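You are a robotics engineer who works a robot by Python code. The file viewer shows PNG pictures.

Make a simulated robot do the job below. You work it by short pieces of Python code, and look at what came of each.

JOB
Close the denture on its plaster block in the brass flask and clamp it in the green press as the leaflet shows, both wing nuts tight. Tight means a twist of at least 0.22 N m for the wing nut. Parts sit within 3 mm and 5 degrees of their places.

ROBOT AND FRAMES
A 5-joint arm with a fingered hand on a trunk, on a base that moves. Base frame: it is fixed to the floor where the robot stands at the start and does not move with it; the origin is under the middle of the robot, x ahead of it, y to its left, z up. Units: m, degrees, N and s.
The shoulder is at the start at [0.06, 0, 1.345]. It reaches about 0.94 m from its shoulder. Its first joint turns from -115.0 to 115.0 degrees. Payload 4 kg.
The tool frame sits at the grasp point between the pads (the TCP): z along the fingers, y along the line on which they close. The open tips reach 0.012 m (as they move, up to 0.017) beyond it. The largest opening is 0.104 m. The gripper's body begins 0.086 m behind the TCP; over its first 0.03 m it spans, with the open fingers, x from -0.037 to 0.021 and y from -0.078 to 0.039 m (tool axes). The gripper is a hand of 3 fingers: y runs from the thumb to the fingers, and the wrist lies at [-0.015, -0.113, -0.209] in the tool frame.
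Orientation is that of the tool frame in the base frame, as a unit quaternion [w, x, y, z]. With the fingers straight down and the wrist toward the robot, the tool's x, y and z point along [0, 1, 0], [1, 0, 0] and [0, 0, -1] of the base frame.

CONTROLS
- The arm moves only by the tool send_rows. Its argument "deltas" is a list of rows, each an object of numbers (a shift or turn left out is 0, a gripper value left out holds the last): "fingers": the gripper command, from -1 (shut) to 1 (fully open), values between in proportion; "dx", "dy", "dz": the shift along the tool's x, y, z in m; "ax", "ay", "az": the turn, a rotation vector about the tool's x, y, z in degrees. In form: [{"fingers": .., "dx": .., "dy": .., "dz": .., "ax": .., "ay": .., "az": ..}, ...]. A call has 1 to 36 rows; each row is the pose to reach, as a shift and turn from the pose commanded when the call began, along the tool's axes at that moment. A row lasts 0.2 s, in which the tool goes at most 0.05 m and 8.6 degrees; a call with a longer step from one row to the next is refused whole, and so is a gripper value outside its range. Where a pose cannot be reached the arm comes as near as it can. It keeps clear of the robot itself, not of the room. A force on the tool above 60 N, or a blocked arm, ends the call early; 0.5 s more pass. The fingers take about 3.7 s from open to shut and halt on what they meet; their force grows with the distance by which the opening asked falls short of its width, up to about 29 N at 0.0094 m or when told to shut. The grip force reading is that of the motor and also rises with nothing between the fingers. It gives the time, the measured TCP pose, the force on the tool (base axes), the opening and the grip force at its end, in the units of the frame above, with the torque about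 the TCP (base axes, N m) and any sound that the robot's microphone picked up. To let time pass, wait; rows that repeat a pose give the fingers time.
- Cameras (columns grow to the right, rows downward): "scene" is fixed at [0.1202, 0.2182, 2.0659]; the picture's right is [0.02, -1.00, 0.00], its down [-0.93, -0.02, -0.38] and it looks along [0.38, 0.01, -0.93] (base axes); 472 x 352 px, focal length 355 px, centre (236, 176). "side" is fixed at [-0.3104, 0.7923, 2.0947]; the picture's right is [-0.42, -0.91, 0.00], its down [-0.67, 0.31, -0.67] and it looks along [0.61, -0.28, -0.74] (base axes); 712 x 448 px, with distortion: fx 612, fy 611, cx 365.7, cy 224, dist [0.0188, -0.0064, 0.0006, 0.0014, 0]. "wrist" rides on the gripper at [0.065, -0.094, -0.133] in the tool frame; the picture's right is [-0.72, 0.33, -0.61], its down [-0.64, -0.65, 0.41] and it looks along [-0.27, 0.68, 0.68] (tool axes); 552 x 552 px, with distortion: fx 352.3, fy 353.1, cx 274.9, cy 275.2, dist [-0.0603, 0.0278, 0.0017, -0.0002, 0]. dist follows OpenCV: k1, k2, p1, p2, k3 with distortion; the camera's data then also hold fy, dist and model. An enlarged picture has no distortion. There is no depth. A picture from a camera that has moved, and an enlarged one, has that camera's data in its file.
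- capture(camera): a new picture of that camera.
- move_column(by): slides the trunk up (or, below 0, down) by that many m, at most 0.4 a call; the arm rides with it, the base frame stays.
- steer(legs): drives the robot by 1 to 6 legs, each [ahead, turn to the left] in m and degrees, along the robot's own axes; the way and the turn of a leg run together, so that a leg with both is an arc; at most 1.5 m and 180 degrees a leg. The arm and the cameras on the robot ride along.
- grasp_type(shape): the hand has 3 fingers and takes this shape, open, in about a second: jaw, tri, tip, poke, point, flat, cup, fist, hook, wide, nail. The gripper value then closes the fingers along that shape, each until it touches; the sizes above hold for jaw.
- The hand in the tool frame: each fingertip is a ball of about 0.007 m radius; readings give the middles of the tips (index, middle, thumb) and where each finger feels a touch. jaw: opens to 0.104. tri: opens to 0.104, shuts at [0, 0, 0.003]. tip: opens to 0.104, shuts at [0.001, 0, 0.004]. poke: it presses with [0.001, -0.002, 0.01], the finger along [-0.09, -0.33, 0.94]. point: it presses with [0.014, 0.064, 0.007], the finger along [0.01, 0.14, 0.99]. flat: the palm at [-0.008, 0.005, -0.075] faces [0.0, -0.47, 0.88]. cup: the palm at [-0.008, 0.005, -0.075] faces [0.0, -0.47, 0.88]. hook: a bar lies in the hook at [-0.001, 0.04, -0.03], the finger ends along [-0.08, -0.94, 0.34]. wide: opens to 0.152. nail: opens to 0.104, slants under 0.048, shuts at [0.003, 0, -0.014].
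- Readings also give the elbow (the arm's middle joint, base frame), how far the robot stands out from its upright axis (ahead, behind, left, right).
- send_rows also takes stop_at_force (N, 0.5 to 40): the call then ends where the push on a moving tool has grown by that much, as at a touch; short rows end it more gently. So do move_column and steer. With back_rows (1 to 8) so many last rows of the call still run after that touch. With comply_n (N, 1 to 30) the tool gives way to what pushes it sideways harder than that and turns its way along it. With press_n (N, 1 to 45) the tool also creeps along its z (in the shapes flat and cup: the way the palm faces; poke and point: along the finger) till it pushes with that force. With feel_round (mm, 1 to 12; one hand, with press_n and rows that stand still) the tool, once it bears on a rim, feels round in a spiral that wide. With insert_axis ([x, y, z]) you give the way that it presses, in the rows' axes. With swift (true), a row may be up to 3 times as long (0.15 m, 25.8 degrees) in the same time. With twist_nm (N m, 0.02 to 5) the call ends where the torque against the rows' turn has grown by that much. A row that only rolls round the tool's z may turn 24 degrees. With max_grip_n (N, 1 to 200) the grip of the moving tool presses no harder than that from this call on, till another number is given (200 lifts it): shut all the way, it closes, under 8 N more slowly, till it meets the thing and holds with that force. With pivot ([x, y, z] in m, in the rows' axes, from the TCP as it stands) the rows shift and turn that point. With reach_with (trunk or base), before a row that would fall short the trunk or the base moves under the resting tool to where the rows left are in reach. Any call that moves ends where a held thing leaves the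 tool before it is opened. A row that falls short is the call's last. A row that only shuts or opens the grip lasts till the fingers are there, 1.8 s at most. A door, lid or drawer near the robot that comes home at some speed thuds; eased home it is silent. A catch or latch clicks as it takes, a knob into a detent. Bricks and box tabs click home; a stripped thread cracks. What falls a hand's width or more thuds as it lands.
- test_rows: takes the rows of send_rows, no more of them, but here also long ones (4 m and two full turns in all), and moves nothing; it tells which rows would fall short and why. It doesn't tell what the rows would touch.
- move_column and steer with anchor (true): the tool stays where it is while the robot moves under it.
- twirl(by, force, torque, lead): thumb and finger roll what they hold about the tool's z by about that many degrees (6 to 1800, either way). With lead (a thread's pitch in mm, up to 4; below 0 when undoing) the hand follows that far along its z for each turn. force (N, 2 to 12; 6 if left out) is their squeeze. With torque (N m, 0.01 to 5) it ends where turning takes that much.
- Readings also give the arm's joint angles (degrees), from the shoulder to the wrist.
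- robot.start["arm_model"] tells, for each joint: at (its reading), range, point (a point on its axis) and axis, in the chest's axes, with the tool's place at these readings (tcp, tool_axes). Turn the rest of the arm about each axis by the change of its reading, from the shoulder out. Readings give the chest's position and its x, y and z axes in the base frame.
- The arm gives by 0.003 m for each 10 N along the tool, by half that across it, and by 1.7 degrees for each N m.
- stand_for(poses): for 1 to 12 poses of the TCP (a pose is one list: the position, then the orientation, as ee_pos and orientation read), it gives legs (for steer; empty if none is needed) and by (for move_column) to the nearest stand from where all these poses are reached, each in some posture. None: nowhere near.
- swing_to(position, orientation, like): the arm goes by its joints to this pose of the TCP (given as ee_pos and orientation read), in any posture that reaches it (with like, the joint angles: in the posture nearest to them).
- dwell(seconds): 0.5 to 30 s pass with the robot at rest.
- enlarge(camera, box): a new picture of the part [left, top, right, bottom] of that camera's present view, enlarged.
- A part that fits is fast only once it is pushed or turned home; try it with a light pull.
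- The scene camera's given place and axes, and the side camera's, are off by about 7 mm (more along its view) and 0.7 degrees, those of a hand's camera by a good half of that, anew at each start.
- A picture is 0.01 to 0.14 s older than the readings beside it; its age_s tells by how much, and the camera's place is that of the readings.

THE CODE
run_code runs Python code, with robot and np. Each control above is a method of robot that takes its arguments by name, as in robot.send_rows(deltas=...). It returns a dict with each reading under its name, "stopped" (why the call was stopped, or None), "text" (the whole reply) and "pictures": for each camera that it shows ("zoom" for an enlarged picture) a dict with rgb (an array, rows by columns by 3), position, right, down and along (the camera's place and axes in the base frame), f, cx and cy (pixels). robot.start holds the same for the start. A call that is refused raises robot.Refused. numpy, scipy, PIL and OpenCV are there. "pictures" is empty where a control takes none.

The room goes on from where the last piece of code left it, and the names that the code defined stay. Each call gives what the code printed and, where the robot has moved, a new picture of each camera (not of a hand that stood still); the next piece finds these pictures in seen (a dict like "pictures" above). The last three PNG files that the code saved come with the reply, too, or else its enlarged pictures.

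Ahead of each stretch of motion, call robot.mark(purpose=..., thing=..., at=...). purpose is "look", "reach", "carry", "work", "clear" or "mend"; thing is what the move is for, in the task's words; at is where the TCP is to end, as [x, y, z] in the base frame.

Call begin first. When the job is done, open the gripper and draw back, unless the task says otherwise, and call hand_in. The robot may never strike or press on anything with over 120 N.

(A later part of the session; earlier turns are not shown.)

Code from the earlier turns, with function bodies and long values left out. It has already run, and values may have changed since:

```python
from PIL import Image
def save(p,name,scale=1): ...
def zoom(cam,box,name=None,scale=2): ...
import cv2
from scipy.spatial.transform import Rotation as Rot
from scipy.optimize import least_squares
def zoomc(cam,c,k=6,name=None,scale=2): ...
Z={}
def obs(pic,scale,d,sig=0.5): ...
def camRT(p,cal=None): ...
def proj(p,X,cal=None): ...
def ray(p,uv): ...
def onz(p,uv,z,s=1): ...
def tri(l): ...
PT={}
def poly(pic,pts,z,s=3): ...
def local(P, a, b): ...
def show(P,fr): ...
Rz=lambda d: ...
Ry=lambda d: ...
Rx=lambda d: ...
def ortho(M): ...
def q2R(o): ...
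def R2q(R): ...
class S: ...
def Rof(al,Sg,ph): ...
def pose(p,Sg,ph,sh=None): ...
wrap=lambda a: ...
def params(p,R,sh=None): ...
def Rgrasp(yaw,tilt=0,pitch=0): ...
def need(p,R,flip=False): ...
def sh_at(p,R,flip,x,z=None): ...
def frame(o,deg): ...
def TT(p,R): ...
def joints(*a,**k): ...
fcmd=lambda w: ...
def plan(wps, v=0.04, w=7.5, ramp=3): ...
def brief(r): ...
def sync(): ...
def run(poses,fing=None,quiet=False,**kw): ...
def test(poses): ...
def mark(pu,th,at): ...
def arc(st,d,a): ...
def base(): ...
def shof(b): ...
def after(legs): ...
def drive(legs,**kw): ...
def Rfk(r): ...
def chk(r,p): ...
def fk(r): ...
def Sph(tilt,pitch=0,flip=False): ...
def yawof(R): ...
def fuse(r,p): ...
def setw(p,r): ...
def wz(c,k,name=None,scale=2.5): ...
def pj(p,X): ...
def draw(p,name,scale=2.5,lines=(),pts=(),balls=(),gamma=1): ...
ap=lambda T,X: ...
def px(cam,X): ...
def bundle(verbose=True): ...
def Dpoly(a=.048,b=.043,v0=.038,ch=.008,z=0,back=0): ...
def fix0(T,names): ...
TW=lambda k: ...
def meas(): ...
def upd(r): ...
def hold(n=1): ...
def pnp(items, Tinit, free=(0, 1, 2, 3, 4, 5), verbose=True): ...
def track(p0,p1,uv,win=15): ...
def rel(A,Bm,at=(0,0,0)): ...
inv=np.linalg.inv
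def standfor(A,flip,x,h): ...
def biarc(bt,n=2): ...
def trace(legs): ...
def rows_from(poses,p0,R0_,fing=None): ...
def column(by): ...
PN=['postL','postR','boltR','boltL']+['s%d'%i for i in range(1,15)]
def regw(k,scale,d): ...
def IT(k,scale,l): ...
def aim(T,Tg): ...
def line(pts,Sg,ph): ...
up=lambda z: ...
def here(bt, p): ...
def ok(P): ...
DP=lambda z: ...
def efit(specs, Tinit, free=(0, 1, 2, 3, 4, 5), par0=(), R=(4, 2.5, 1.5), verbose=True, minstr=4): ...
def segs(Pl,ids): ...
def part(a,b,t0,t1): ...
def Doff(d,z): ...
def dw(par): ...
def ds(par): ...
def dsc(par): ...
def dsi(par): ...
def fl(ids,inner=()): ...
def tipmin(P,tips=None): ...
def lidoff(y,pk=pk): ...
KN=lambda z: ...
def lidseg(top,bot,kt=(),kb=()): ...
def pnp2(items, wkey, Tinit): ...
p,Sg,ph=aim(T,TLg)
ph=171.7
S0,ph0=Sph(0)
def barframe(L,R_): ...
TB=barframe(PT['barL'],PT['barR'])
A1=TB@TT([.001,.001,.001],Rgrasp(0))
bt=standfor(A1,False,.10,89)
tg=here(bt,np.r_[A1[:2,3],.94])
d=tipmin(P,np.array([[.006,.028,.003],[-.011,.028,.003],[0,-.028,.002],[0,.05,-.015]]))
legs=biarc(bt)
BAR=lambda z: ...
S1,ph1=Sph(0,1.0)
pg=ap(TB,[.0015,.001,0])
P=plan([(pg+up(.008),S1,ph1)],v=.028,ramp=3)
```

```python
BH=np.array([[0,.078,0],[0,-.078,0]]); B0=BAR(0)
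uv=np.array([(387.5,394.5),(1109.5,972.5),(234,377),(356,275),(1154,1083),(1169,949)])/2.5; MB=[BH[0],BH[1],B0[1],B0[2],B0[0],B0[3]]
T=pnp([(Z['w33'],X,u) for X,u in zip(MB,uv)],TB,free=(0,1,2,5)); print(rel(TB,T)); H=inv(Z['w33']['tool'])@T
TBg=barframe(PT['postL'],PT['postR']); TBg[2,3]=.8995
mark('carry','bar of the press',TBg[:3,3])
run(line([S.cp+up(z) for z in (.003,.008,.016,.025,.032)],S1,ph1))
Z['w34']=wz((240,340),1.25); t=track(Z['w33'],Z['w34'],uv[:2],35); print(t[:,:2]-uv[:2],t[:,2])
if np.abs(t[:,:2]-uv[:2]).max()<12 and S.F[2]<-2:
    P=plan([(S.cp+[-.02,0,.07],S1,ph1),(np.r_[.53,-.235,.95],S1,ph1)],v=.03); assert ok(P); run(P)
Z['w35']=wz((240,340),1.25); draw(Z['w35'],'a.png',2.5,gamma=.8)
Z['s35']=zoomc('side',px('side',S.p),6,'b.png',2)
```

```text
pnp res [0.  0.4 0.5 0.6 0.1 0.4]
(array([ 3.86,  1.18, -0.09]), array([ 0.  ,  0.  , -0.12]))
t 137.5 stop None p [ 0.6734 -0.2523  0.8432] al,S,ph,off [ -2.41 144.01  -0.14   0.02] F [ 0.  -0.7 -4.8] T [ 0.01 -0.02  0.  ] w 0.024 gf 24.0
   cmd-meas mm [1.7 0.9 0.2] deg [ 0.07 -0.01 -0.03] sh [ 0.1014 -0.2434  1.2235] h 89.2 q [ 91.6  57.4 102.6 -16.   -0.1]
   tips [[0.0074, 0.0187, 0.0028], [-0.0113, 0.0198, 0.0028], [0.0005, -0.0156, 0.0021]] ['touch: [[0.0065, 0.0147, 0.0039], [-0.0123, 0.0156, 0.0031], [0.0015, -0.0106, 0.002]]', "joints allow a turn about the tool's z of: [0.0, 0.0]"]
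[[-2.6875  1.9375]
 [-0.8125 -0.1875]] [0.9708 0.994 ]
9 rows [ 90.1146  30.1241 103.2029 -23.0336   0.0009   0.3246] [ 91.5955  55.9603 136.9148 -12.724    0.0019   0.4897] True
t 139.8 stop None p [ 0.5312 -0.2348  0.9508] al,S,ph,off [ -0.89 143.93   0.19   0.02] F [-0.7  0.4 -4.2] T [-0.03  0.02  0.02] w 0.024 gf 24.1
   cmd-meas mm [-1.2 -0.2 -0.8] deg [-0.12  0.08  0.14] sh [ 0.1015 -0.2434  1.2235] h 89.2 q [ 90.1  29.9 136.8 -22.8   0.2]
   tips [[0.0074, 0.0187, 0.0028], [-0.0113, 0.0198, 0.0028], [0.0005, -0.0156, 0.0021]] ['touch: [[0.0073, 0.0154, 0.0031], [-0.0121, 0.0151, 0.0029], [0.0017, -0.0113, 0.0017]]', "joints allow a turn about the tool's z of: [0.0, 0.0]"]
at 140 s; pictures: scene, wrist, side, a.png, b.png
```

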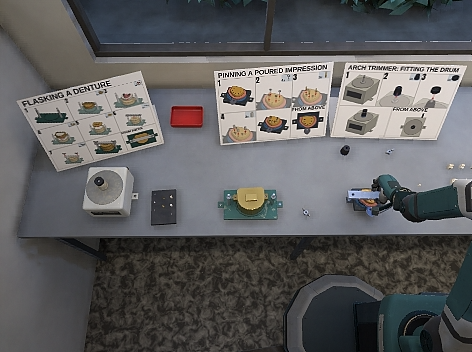

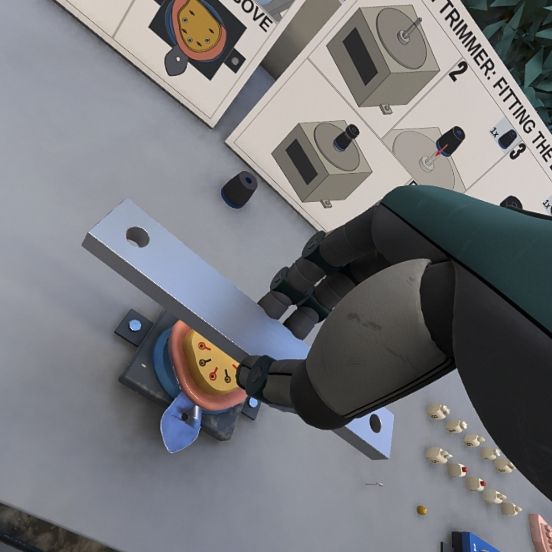

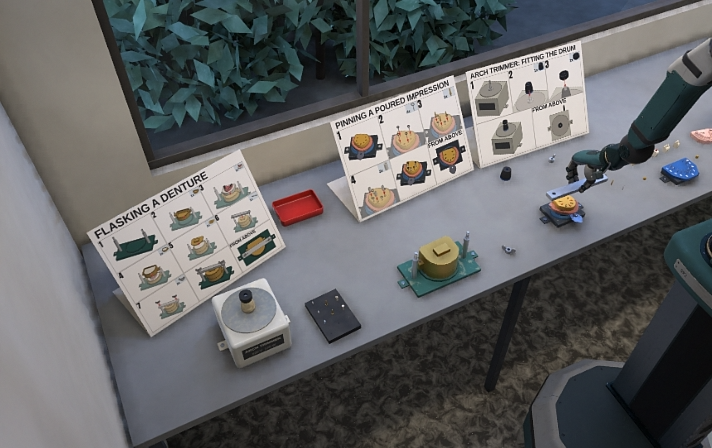

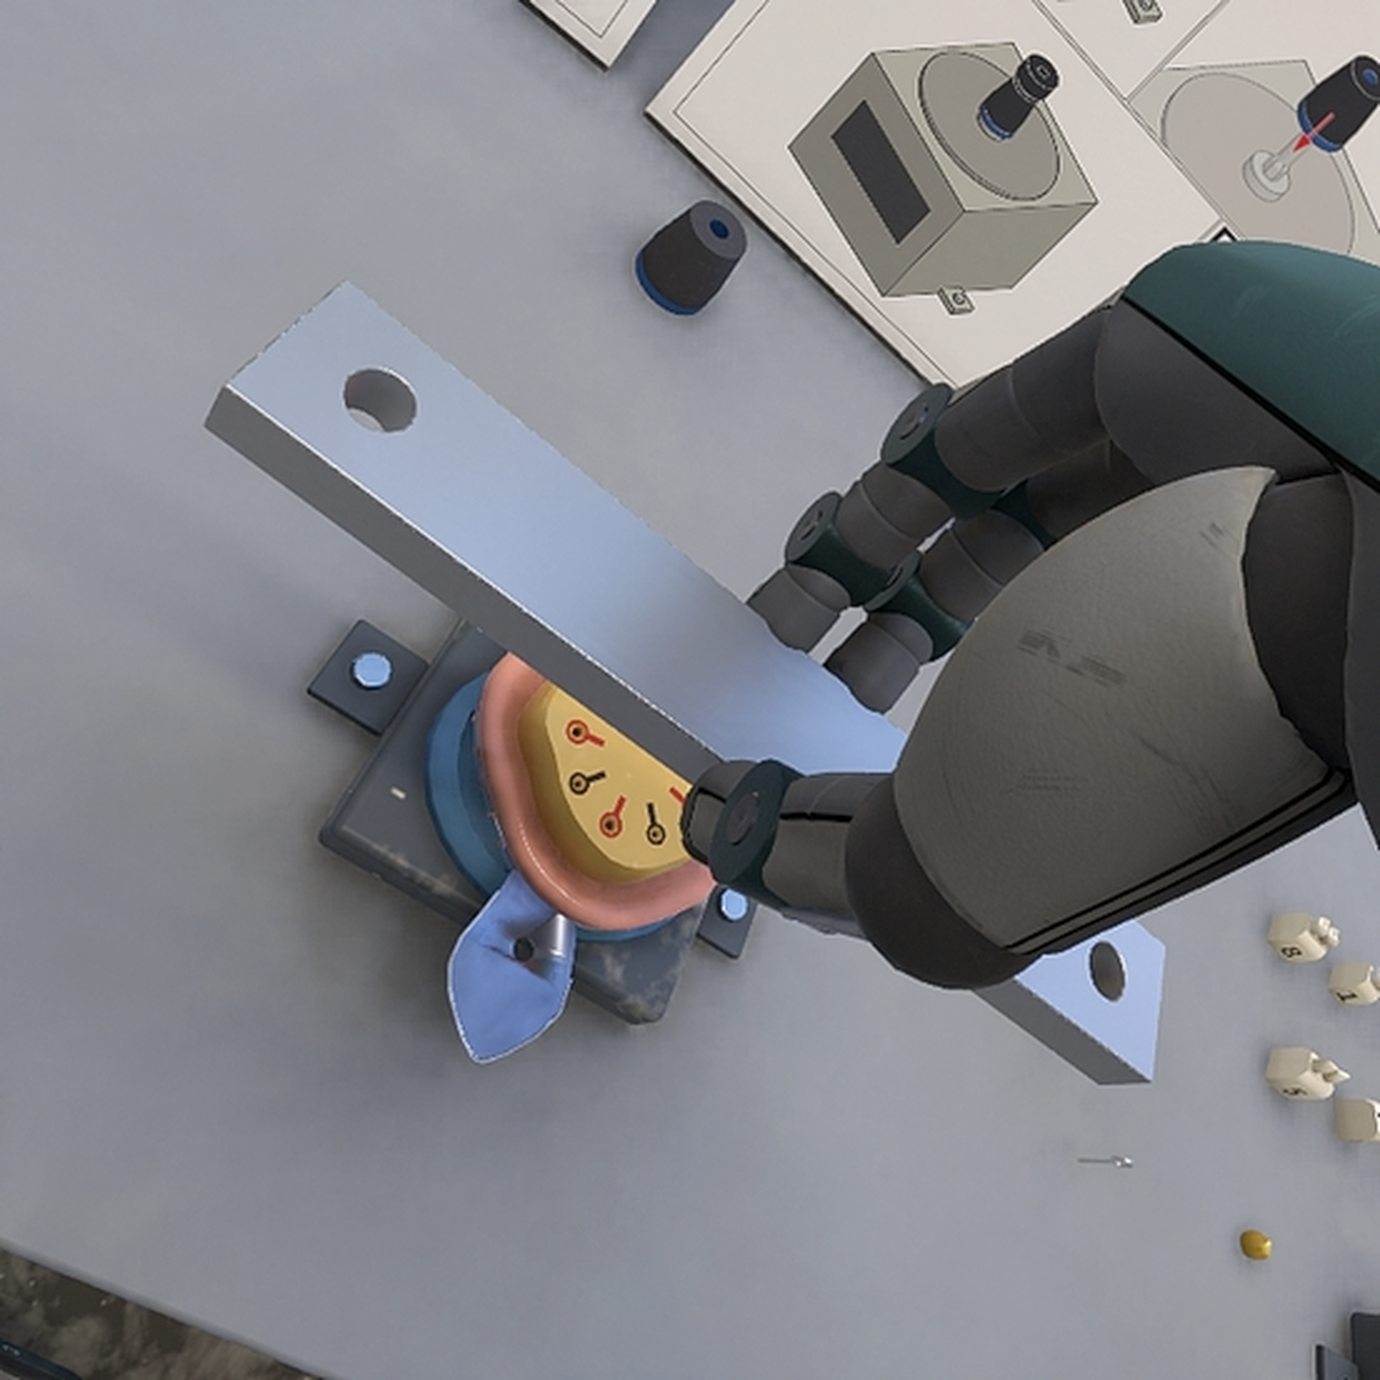

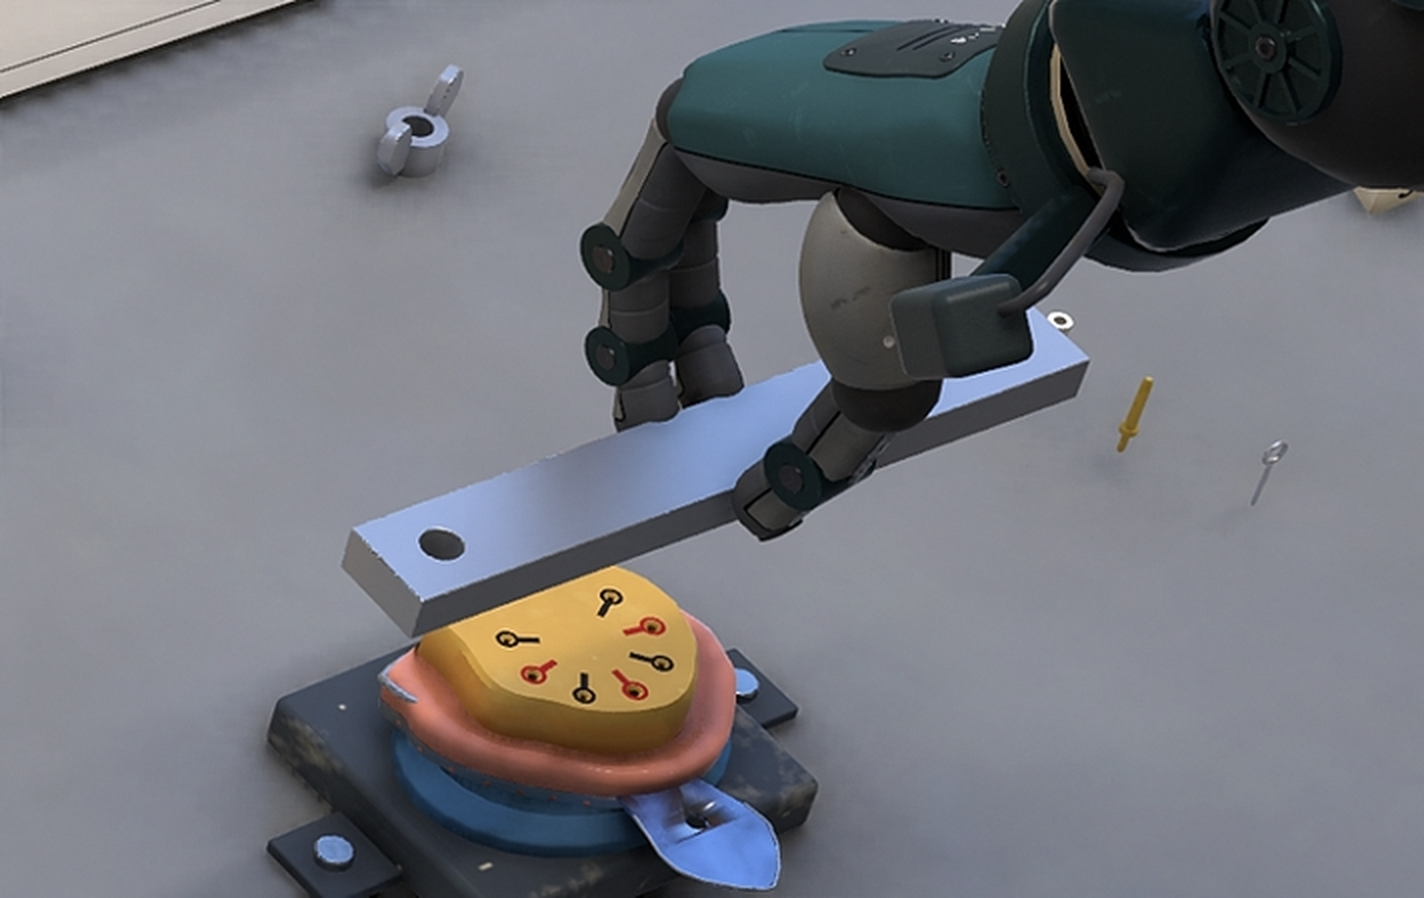

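```python
regw('w35',2.5,dict(jbL=(372,669),jbR=(735,905),drum=(719,228),h2=(577,732),h3=(579,783),h4=(611,824),h5=(655,832),js2=(398,792)))
Bb=BAR(-.012)
T=pnp(IT('w35',2.5,[(BH[0],(380,400)),(BH[1],(1107.5,971)),(B0[1],(224,385)),(B0[2],(347,280)),(B0[0],(1151,1082)),(B0[3],(1166,947)),(Bb[1],(204,426)),(Bb[0],(1099,1085))])+IT('s35',2,[(BH[0],(442,543)),(B0[2],(354,528)),(B0[1],(421,601)),(B0[0],(1090,360))]),Z['w35']['tool']@H)
H1=inv(Z['w35']['tool'])@T; print(rel(H,H1)); H=H1
A=TBg@inv(H); bt=standfor(A,False,.105,90); print(bt,joints(A[:3,3],A[:3,:3],shof(bt),90))
legs=[[bt[1]-base()[1]+.003,0]]
drive(legs); print(params(A[:3,3],A[:3,:3]),A[:3,3])
```

```text
reg [ 0.0002  0.0007 -0.0003 -0.0013  0.0007  0.0002] [-0.5 -0.2 -0.  -0.5  0.5 -0.   0.2 -0.3  0.1  0.1 -0.4  0.3  0.3  0.6  0.   0.3]
pnp res [0.2 0.7 0.9 0.6 0.6 0.4 0.4 0.7 1.2 0.3 0.8 0.9]
(array([-1.47, -0.45, -0.18]), array([-0.09, -0.3 ,  0.38]))
[ 0.105   0.0941 90.    ] [ 88.8212  39.9578 134.0915 -29.868    0.057    0.3397]
t 142.3 stop None p [0.5343 0.1756 0.9517] al,S,ph,off [ -0.37 144.07   0.29  -0.12] F [-0.4 -0.2 -4.4] T [0.03 0.03 0.02] w 0.024 gf 24.0
   cmd-meas mm [-1.2 -0.2 -0.8] deg [-0.12  0.07  0.14] sh [0.1042 0.1636 1.2239] h 89.6 q [ 90.2  30.  136.7 -22.7   0.1]
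   tips [[0.0074, 0.0187, 0.0028], [-0.0113, 0.0198, 0.0028], [0.0005, -0.0156, 0.0021]] ['touch: [[0.0071, 0.0153, 0.0024], [-0.012, 0.0142, 0.0029], [0.0012, -0.0108, 0.0024]]']
   base [ 0.1038  0.1036 89.5932] planned [ 0.1061  0.0971 89.2207]
(np.float64(-0.5170181380519397), np.float64(144.19323962228398), np.float64(-1.3182309487291706), np.float64(0.992309348415543)) [0.5343 0.1781 0.8994]
at 142 s; pictures: scene, wrist, side
```

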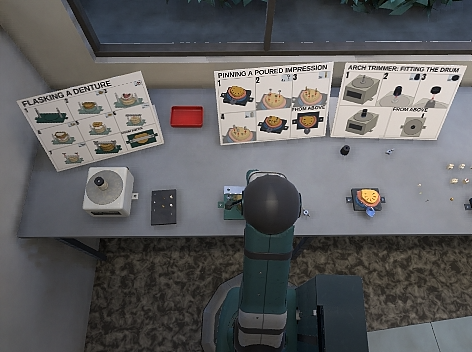

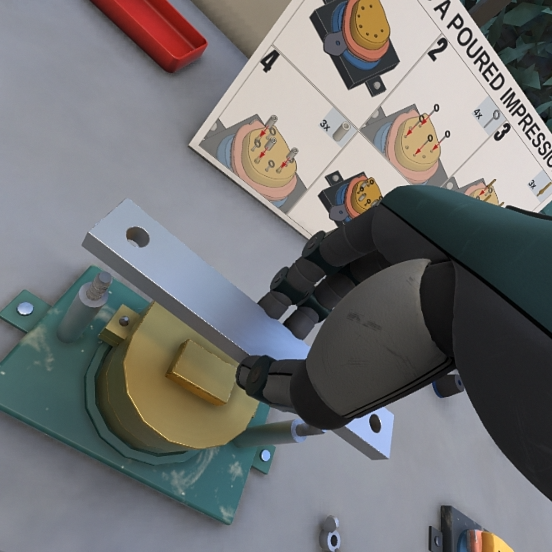

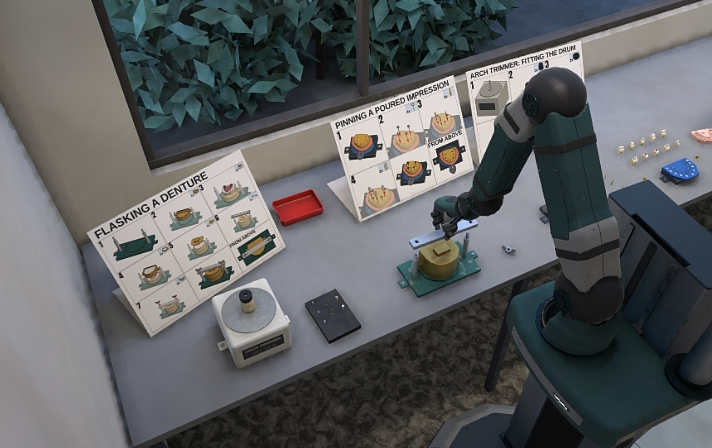

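```python
def aimyaw(T,Tg):
    # as aim, but the part's middle and its turn about the vertical are kept exact
    Hc=inv(TT(S.cp,S.cR))@T; A=Tg@inv(Hc); _,Sg,ph,_=params(A[:3,3],A[:3,:3])
    def f(x):
        D=inv(Tg)@TT(x[:3],pose(x[:3],x[3],x[4]))@Hc; rv=Rot.from_matrix(D[:3,:3]).as_rotvec(); return np.r_[ap(D,[0,0,-.012])+[0,0,.012],rv[1:]*.1]
    x=least_squares(f,np.r_[A[:3,3],Sg,ph],x_scale=[.001]*3+[1,1],gtol=1e-14).x; print('aim',x); return x[:3],x[3],x[4]
S.cp=S.p.copy()
T=TT(S.p,S.R)@H
p,Sg,ph=aimyaw(T,TBg@frame([0,0,.030],0))
P=plan([(p,Sg,ph)],v=.008,ramp=2); run(P)
Z['w36']=wz((240,340),1.25); draw(Z['w36'],'a.png',2.5,pts=[PT[n] for n in PN[:4]],gamma=.8)
Z['s36']=zoomc('side',px('side',S.p),6,'b.png',2); Z['c36']=zoomc('scene',px('scene',S.p),6,'c.png',3)
```

```text
aim [  0.5343   0.1782   0.9294 144.234   -1.4874]
t 143.4 stop None p [0.5349 0.1799 0.9287] al,S,ph,off [  0.09 144.09  -1.17  -0.03] F [-0.8  0.5 -4.3] T [ 0.01 -0.01  0.01] w 0.024 gf 24.3
   cmd-meas mm [-0.6 -1.7  0.6] deg [-0.16  0.15  0.25] sh [0.1055 0.165  1.2236] h 89.6 q [ 89.6  34.3 135.7 -25.9  -1.2]
   tips [[0.0057, 0.0195, 0.0032], [-0.0113, 0.0198, 0.0028], [0.0005, -0.0156, 0.0021]] ['touch: [[0.0059, 0.0156, 0.0031], [-0.0109, 0.0147, 0.0037], [0.0007, -0.0107, 0.002]]', "joints allow a turn about the tool's z of: [0.0, 0.0]"]
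at 143 s; pictures: scene, wrist, side, a.png, b.png, c.png
```

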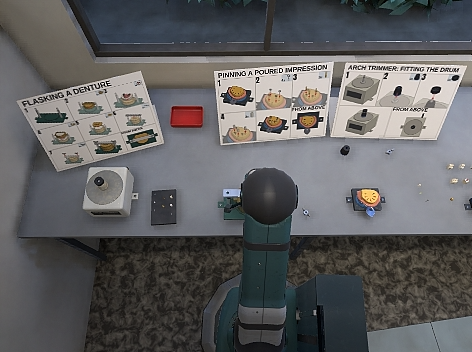

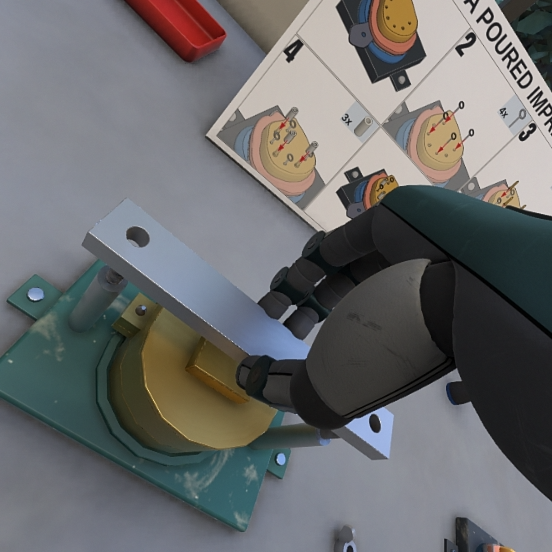

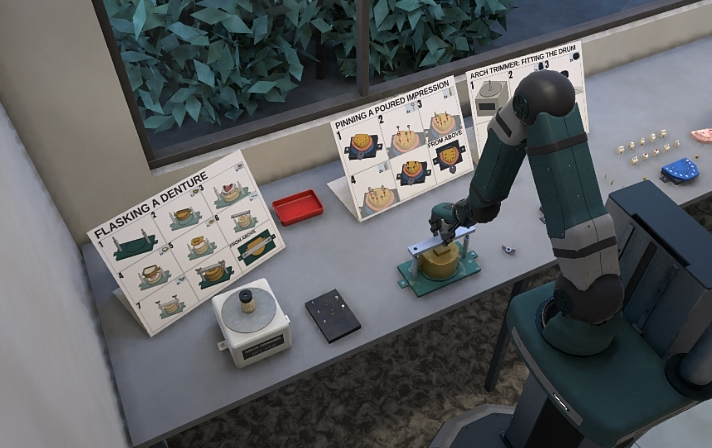

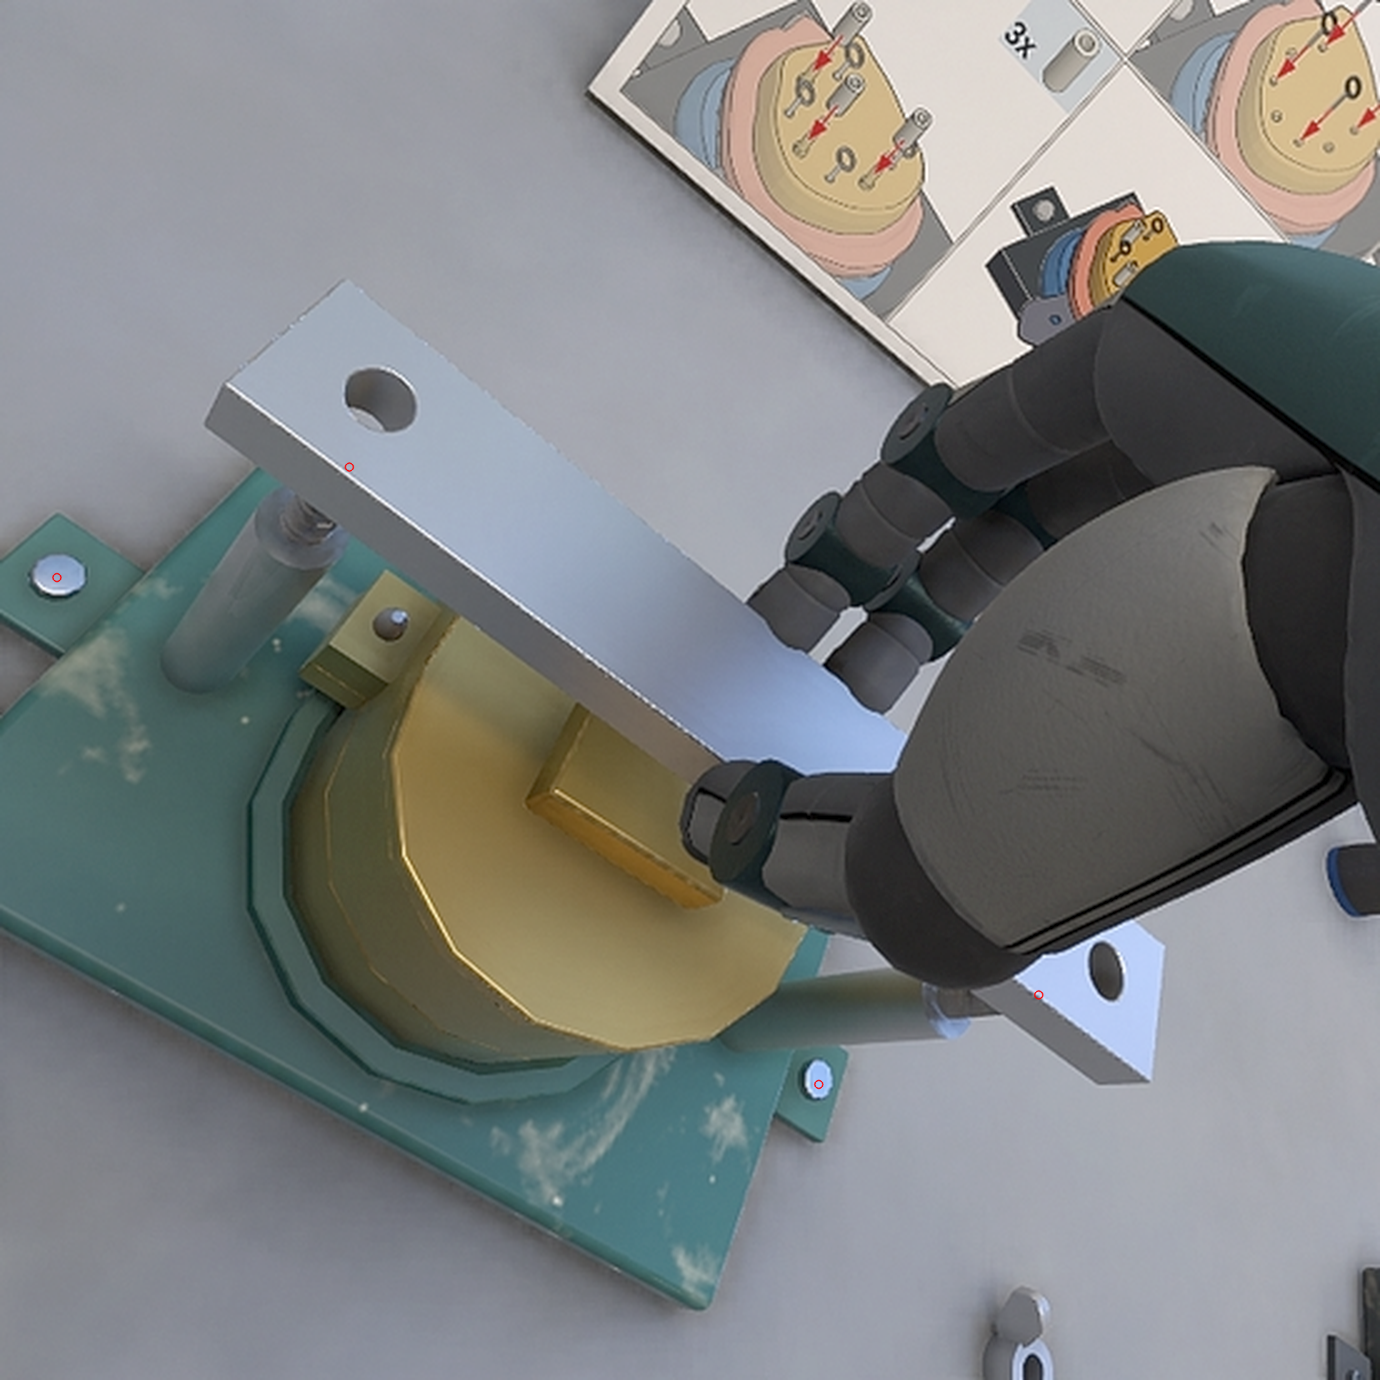

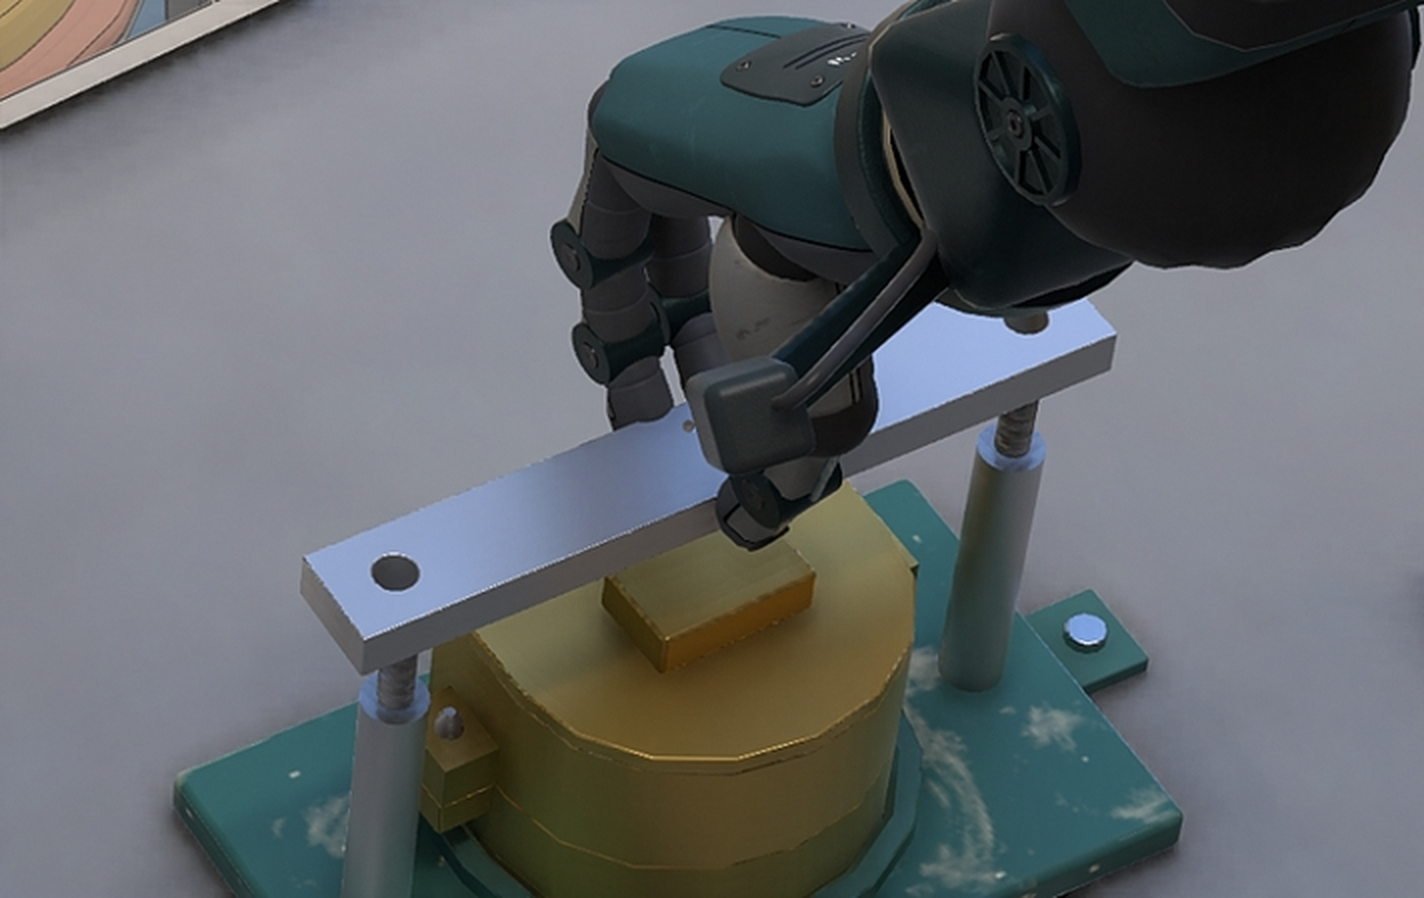

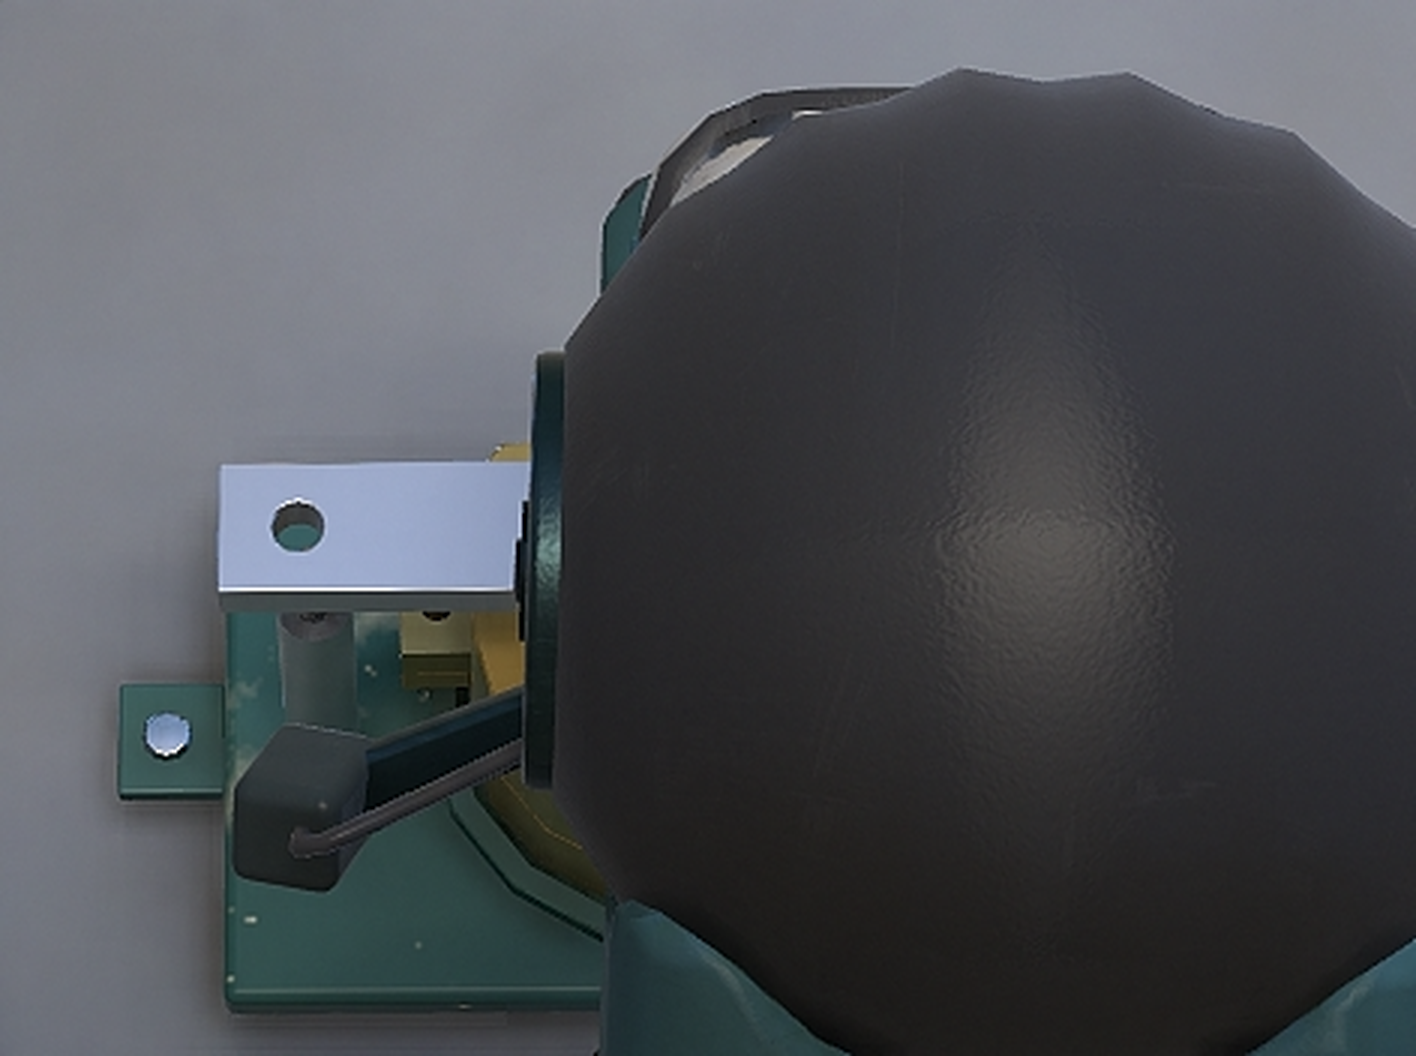

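```python
regw('w36',2.5,dict(boltL=(59,575),boltR=(819,1079),s9=(245,720),s13=(120.5,907.5),s10=(712,1179),s14=(556,1200),leaf2=(588,90)))
T=pnp(IT('w36',2.5,[(BH[0],(380.5,399)),(BH[1],(1106.5,971)),(B0[1],(224,384)),(B0[2],(347,279)),(B0[0],(1151,1082)),(B0[3],(1166,947))])+IT('s36',2,[(BH[0],(395.5,571)),(BH[0],(395.5,571)),(B0[2],(304,558)),(B0[1],(364,639)),(B0[0],(1116,335)),(BH[1],(1026,316))])+IT('c36',3,[(BH[0],(298,525)),(BH[0],(298,525)),(B0[2],(221,465)),(B0[1],(220,590))]),Z['w36']['tool']@H)
print(rel(TBg,T)); print((ap(T,BH+up(-.012))-[PT['postL'],PT['postR']])*1000)
p,Sg,ph=aimyaw(T,TBg); print(S.cp)
```

```text
reg [ 0.0001  0.0003 -0.0009 -0.0016  0.0002  0.0007] [-0.  -0.1 -0.2  0.1 -0.1 -0.1  0.1 -0.1  0.   0.   0.2  0.7  0.1 -0.2]
pnp res [0.1 0.6 1.1 0.3 0.1 0.3 1.  1.  0.9 0.4 1.2 0.7 0.5 0.5 0.2 0.1]
(array([ 0.66,  2.26, 29.72]), array([-0.58, -0.64, -0.13]))
[[0.8993 2.0657 4.8346]
 [0.5179 2.2754 6.4281]]
aim [  0.5337   0.1761   0.8997 144.8561  -2.1509]
[0.5343 0.1782 0.9294]
at 143 s; pictures: none, as the robot has not moved
```

```python
z0=S.p[2]; mark('carry','bar of the press',p)
r=run(line([p+up(z) for z in (.0285,.027,.0255,.024,.0225,.021,.018,.014,.010,.006,.003,.001,-.001,-.0025,-.004)],Sg,ph),stop_at_force=8); print('sank',z0-S.p[2])
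Z['w37']=wz((240,340),1.25,'a.png',2); Z['s37']=zoomc('side',px('side',S.p),6,'b.png',2)
```

```text
t 147.2 stop stopped in row 15: the force on the tool changed by as much as was asked; the commanded pose now lies on the row's line, as far along as the tool got p [0.534  0.1775 0.8993] al,S,ph,off [ -0.14 144.55  -2.05  -0.01] F [-0.3 -0.5 -1.3] T [ 0.04 -0.02  0.  ] w 0.0242 gf 24.3
   cmd-meas mm [-0.3 -1.4 -3.6] deg [-0.05  0.31 -0.11] sh [0.1052 0.1648 1.2236] h 89.6 q [ 89.8  39.9 133.8 -29.2  -2.1]
   tips [[0.0057, 0.0195, 0.0032], [-0.0113, 0.0198, 0.0028], [0.0005, -0.0156, 0.0021]] ['touch: [[0.0063, 0.0148, 0.0023], [-0.0113, 0.0143, 0.0026], [0.001, -0.0113, 0.0017]]', "joints allow a turn about the tool's z of: [0.0, 0.0]", "stopped in row 15: the force on the tool changed by as much as was asked; the commanded pose now lies on the row's line, as far along as the tool got"]
sank 0.02947513785499767
at 147 s; pictures: scene, wrist, side, a.png, b.png
```

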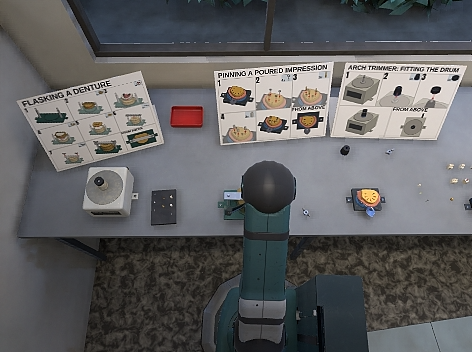

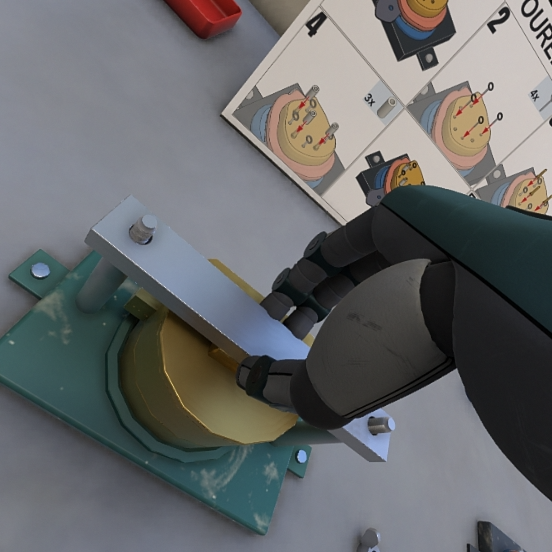

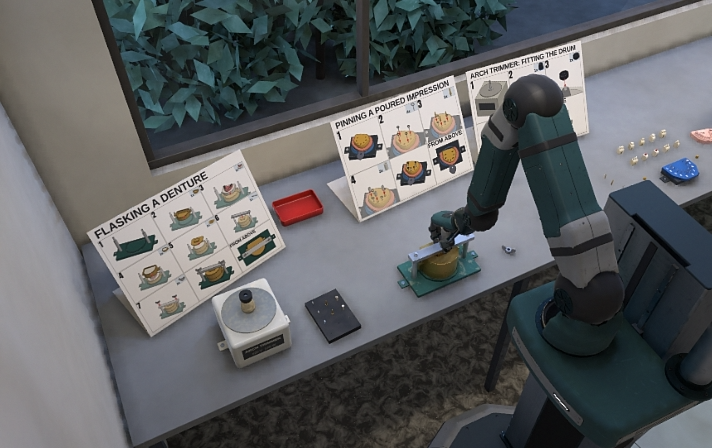

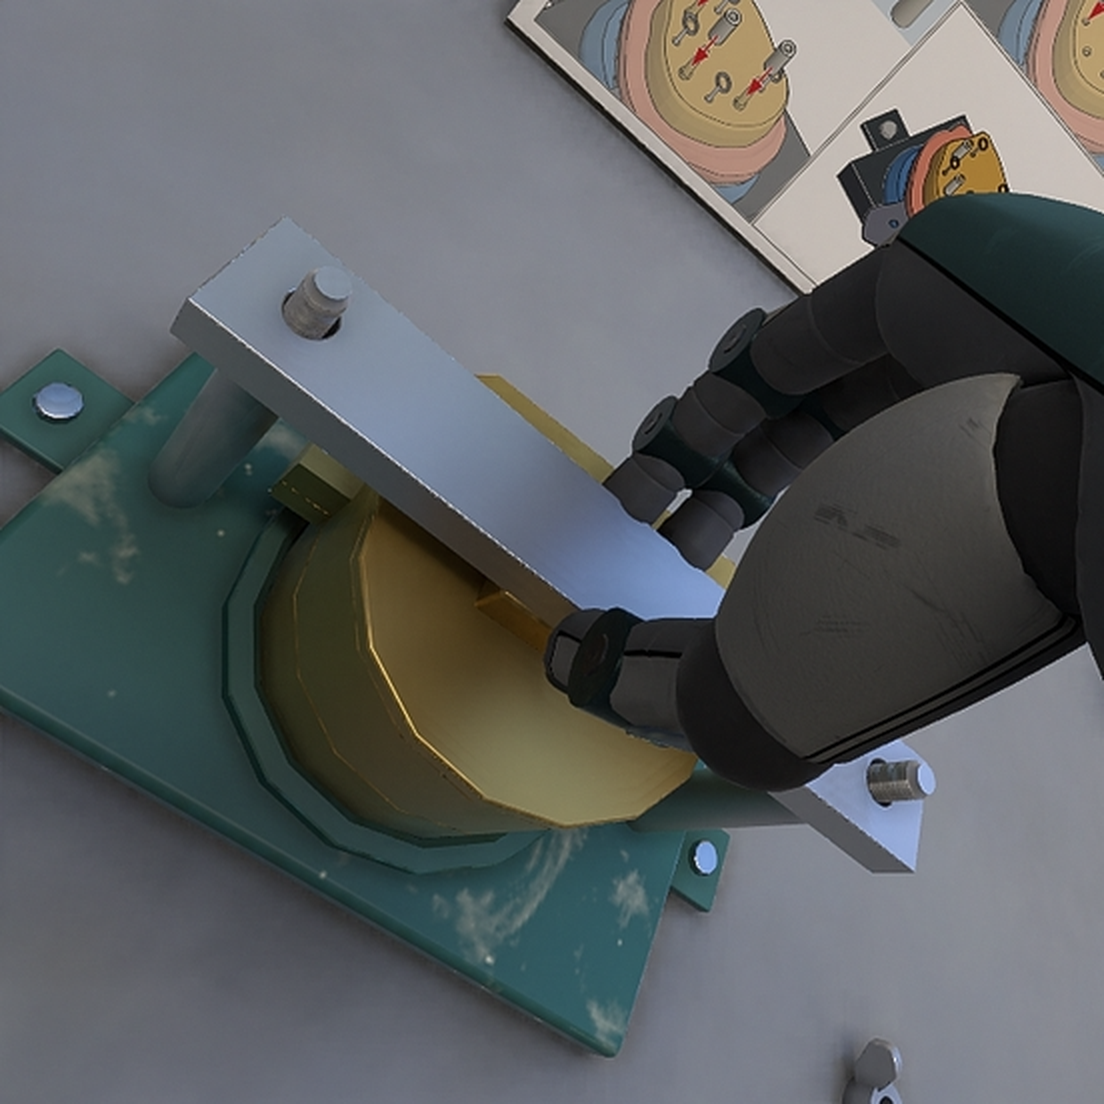

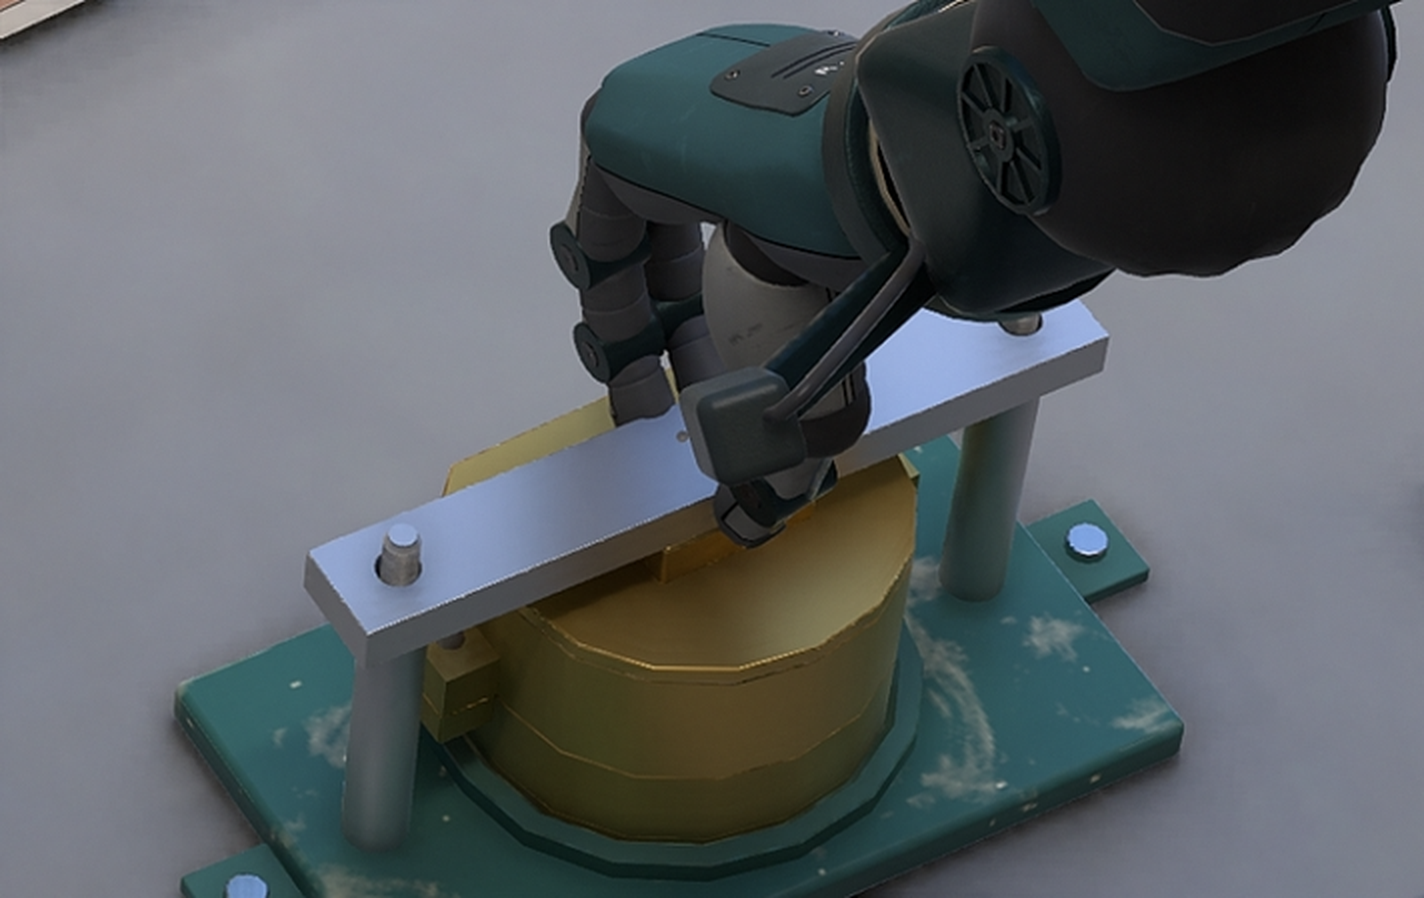

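```python
Z['n1s']=zoomc('side',px('side',PT['nut1']),6); Z['n2s']=zoomc('side',px('side',PT['nut2']),6)
def crop(p,X,half,sc):
    u=np.round(pj(p,X)).astype(int); x0,y0=u-half
    im=Image.fromarray(p['rgb']).crop((x0,y0,x0+2*half,y0+2*half)); q=dict(p); q['rgb']=np.array(im); q['cx']=p['cx']-x0; q['cy']=p['cy']-y0; q.pop('_g',None); return q
def plane_view(p,o,u,v,ext,res=.00005):
    a=np.arange(ext[0],ext[1],res); b=np.arange(ext[3],ext[2],-res); X=o+a[None,:,None]*u+b[:,None,None]*v; uv=pj(p,X).astype(np.float32)-.5
    im=cv2.remap(p['rgb'],uv[...,0],uv[...,1],cv2.INTER_CUBIC)
    for x in np.arange(np.ceil(ext[0]*200)/200,ext[1],.005): im[::4,min(int(round((x-ext[0])/res)),im.shape[1]-1)]=(255,0,0) if abs(x)<1e-6 else (255,255,0)
    for y in np.arange(np.ceil(ext[2]*200)/200,ext[3],.005): im[min(int(round((ext[3]-y)/res)),im.shape[0]-1),::4]=(255,0,0) if abs(y)<1e-6 else (255,255,0)
    return im
w1=tri([(Z['w7'],np.array([144,394])/2.5),(Z['s7'],np.array([1410,573])/2),(Z['w8'],np.array([136,60])/2.5)]); w2=tri([(Z['w7'],np.array([110,474])/2.5),(Z['s7'],np.array([1301,540])/2),(Z['w8'],np.array([92,143])/2.5)])
print(PT['nut1'],w1,w2,np.degrees(np.arctan2(*(w2-w1)[[1,0]])))
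az=np.arctan2(*(w2-w1)[[1,0]]); u=np.array([np.cos(az),np.sin(az),0]); o=np.r_[PT['nut1'][:2],.800]
a=plane_view(Z['s7'],o,u,up(1),(-.025,.025,-.005,.028)); b=plane_view(Z['w7'],PT['nut1'],u,np.cross(up(1),u),(-.025,.025,-.0165,.0165))
Image.fromarray(np.vstack([a,b])).save('a.png')
print(onz(Z['bar_sc'],(1126,124),w1[2],3),onz(Z['bar_sc'],(1015,172),w1[2],3),onz(Z['bar_si'],(822,76),w1[2],2),onz(Z['bar_si'],(767,134),w1[2],2),PT['nut2'])
```

```text
[ 0.5088 -0.0274  0.8116] [ 0.4975 -0.0364  0.8212] [ 0.5208 -0.0167  0.8202] 40.15092433004065
[ 0.773  -0.3793  0.8212] [ 0.7581 -0.3486  0.8212] [ 0.7726 -0.3788  0.8212] [ 0.7586 -0.3491  0.8212] [ 0.7676 -0.3665  0.8104]
at 147 s; pictures: a.png
```

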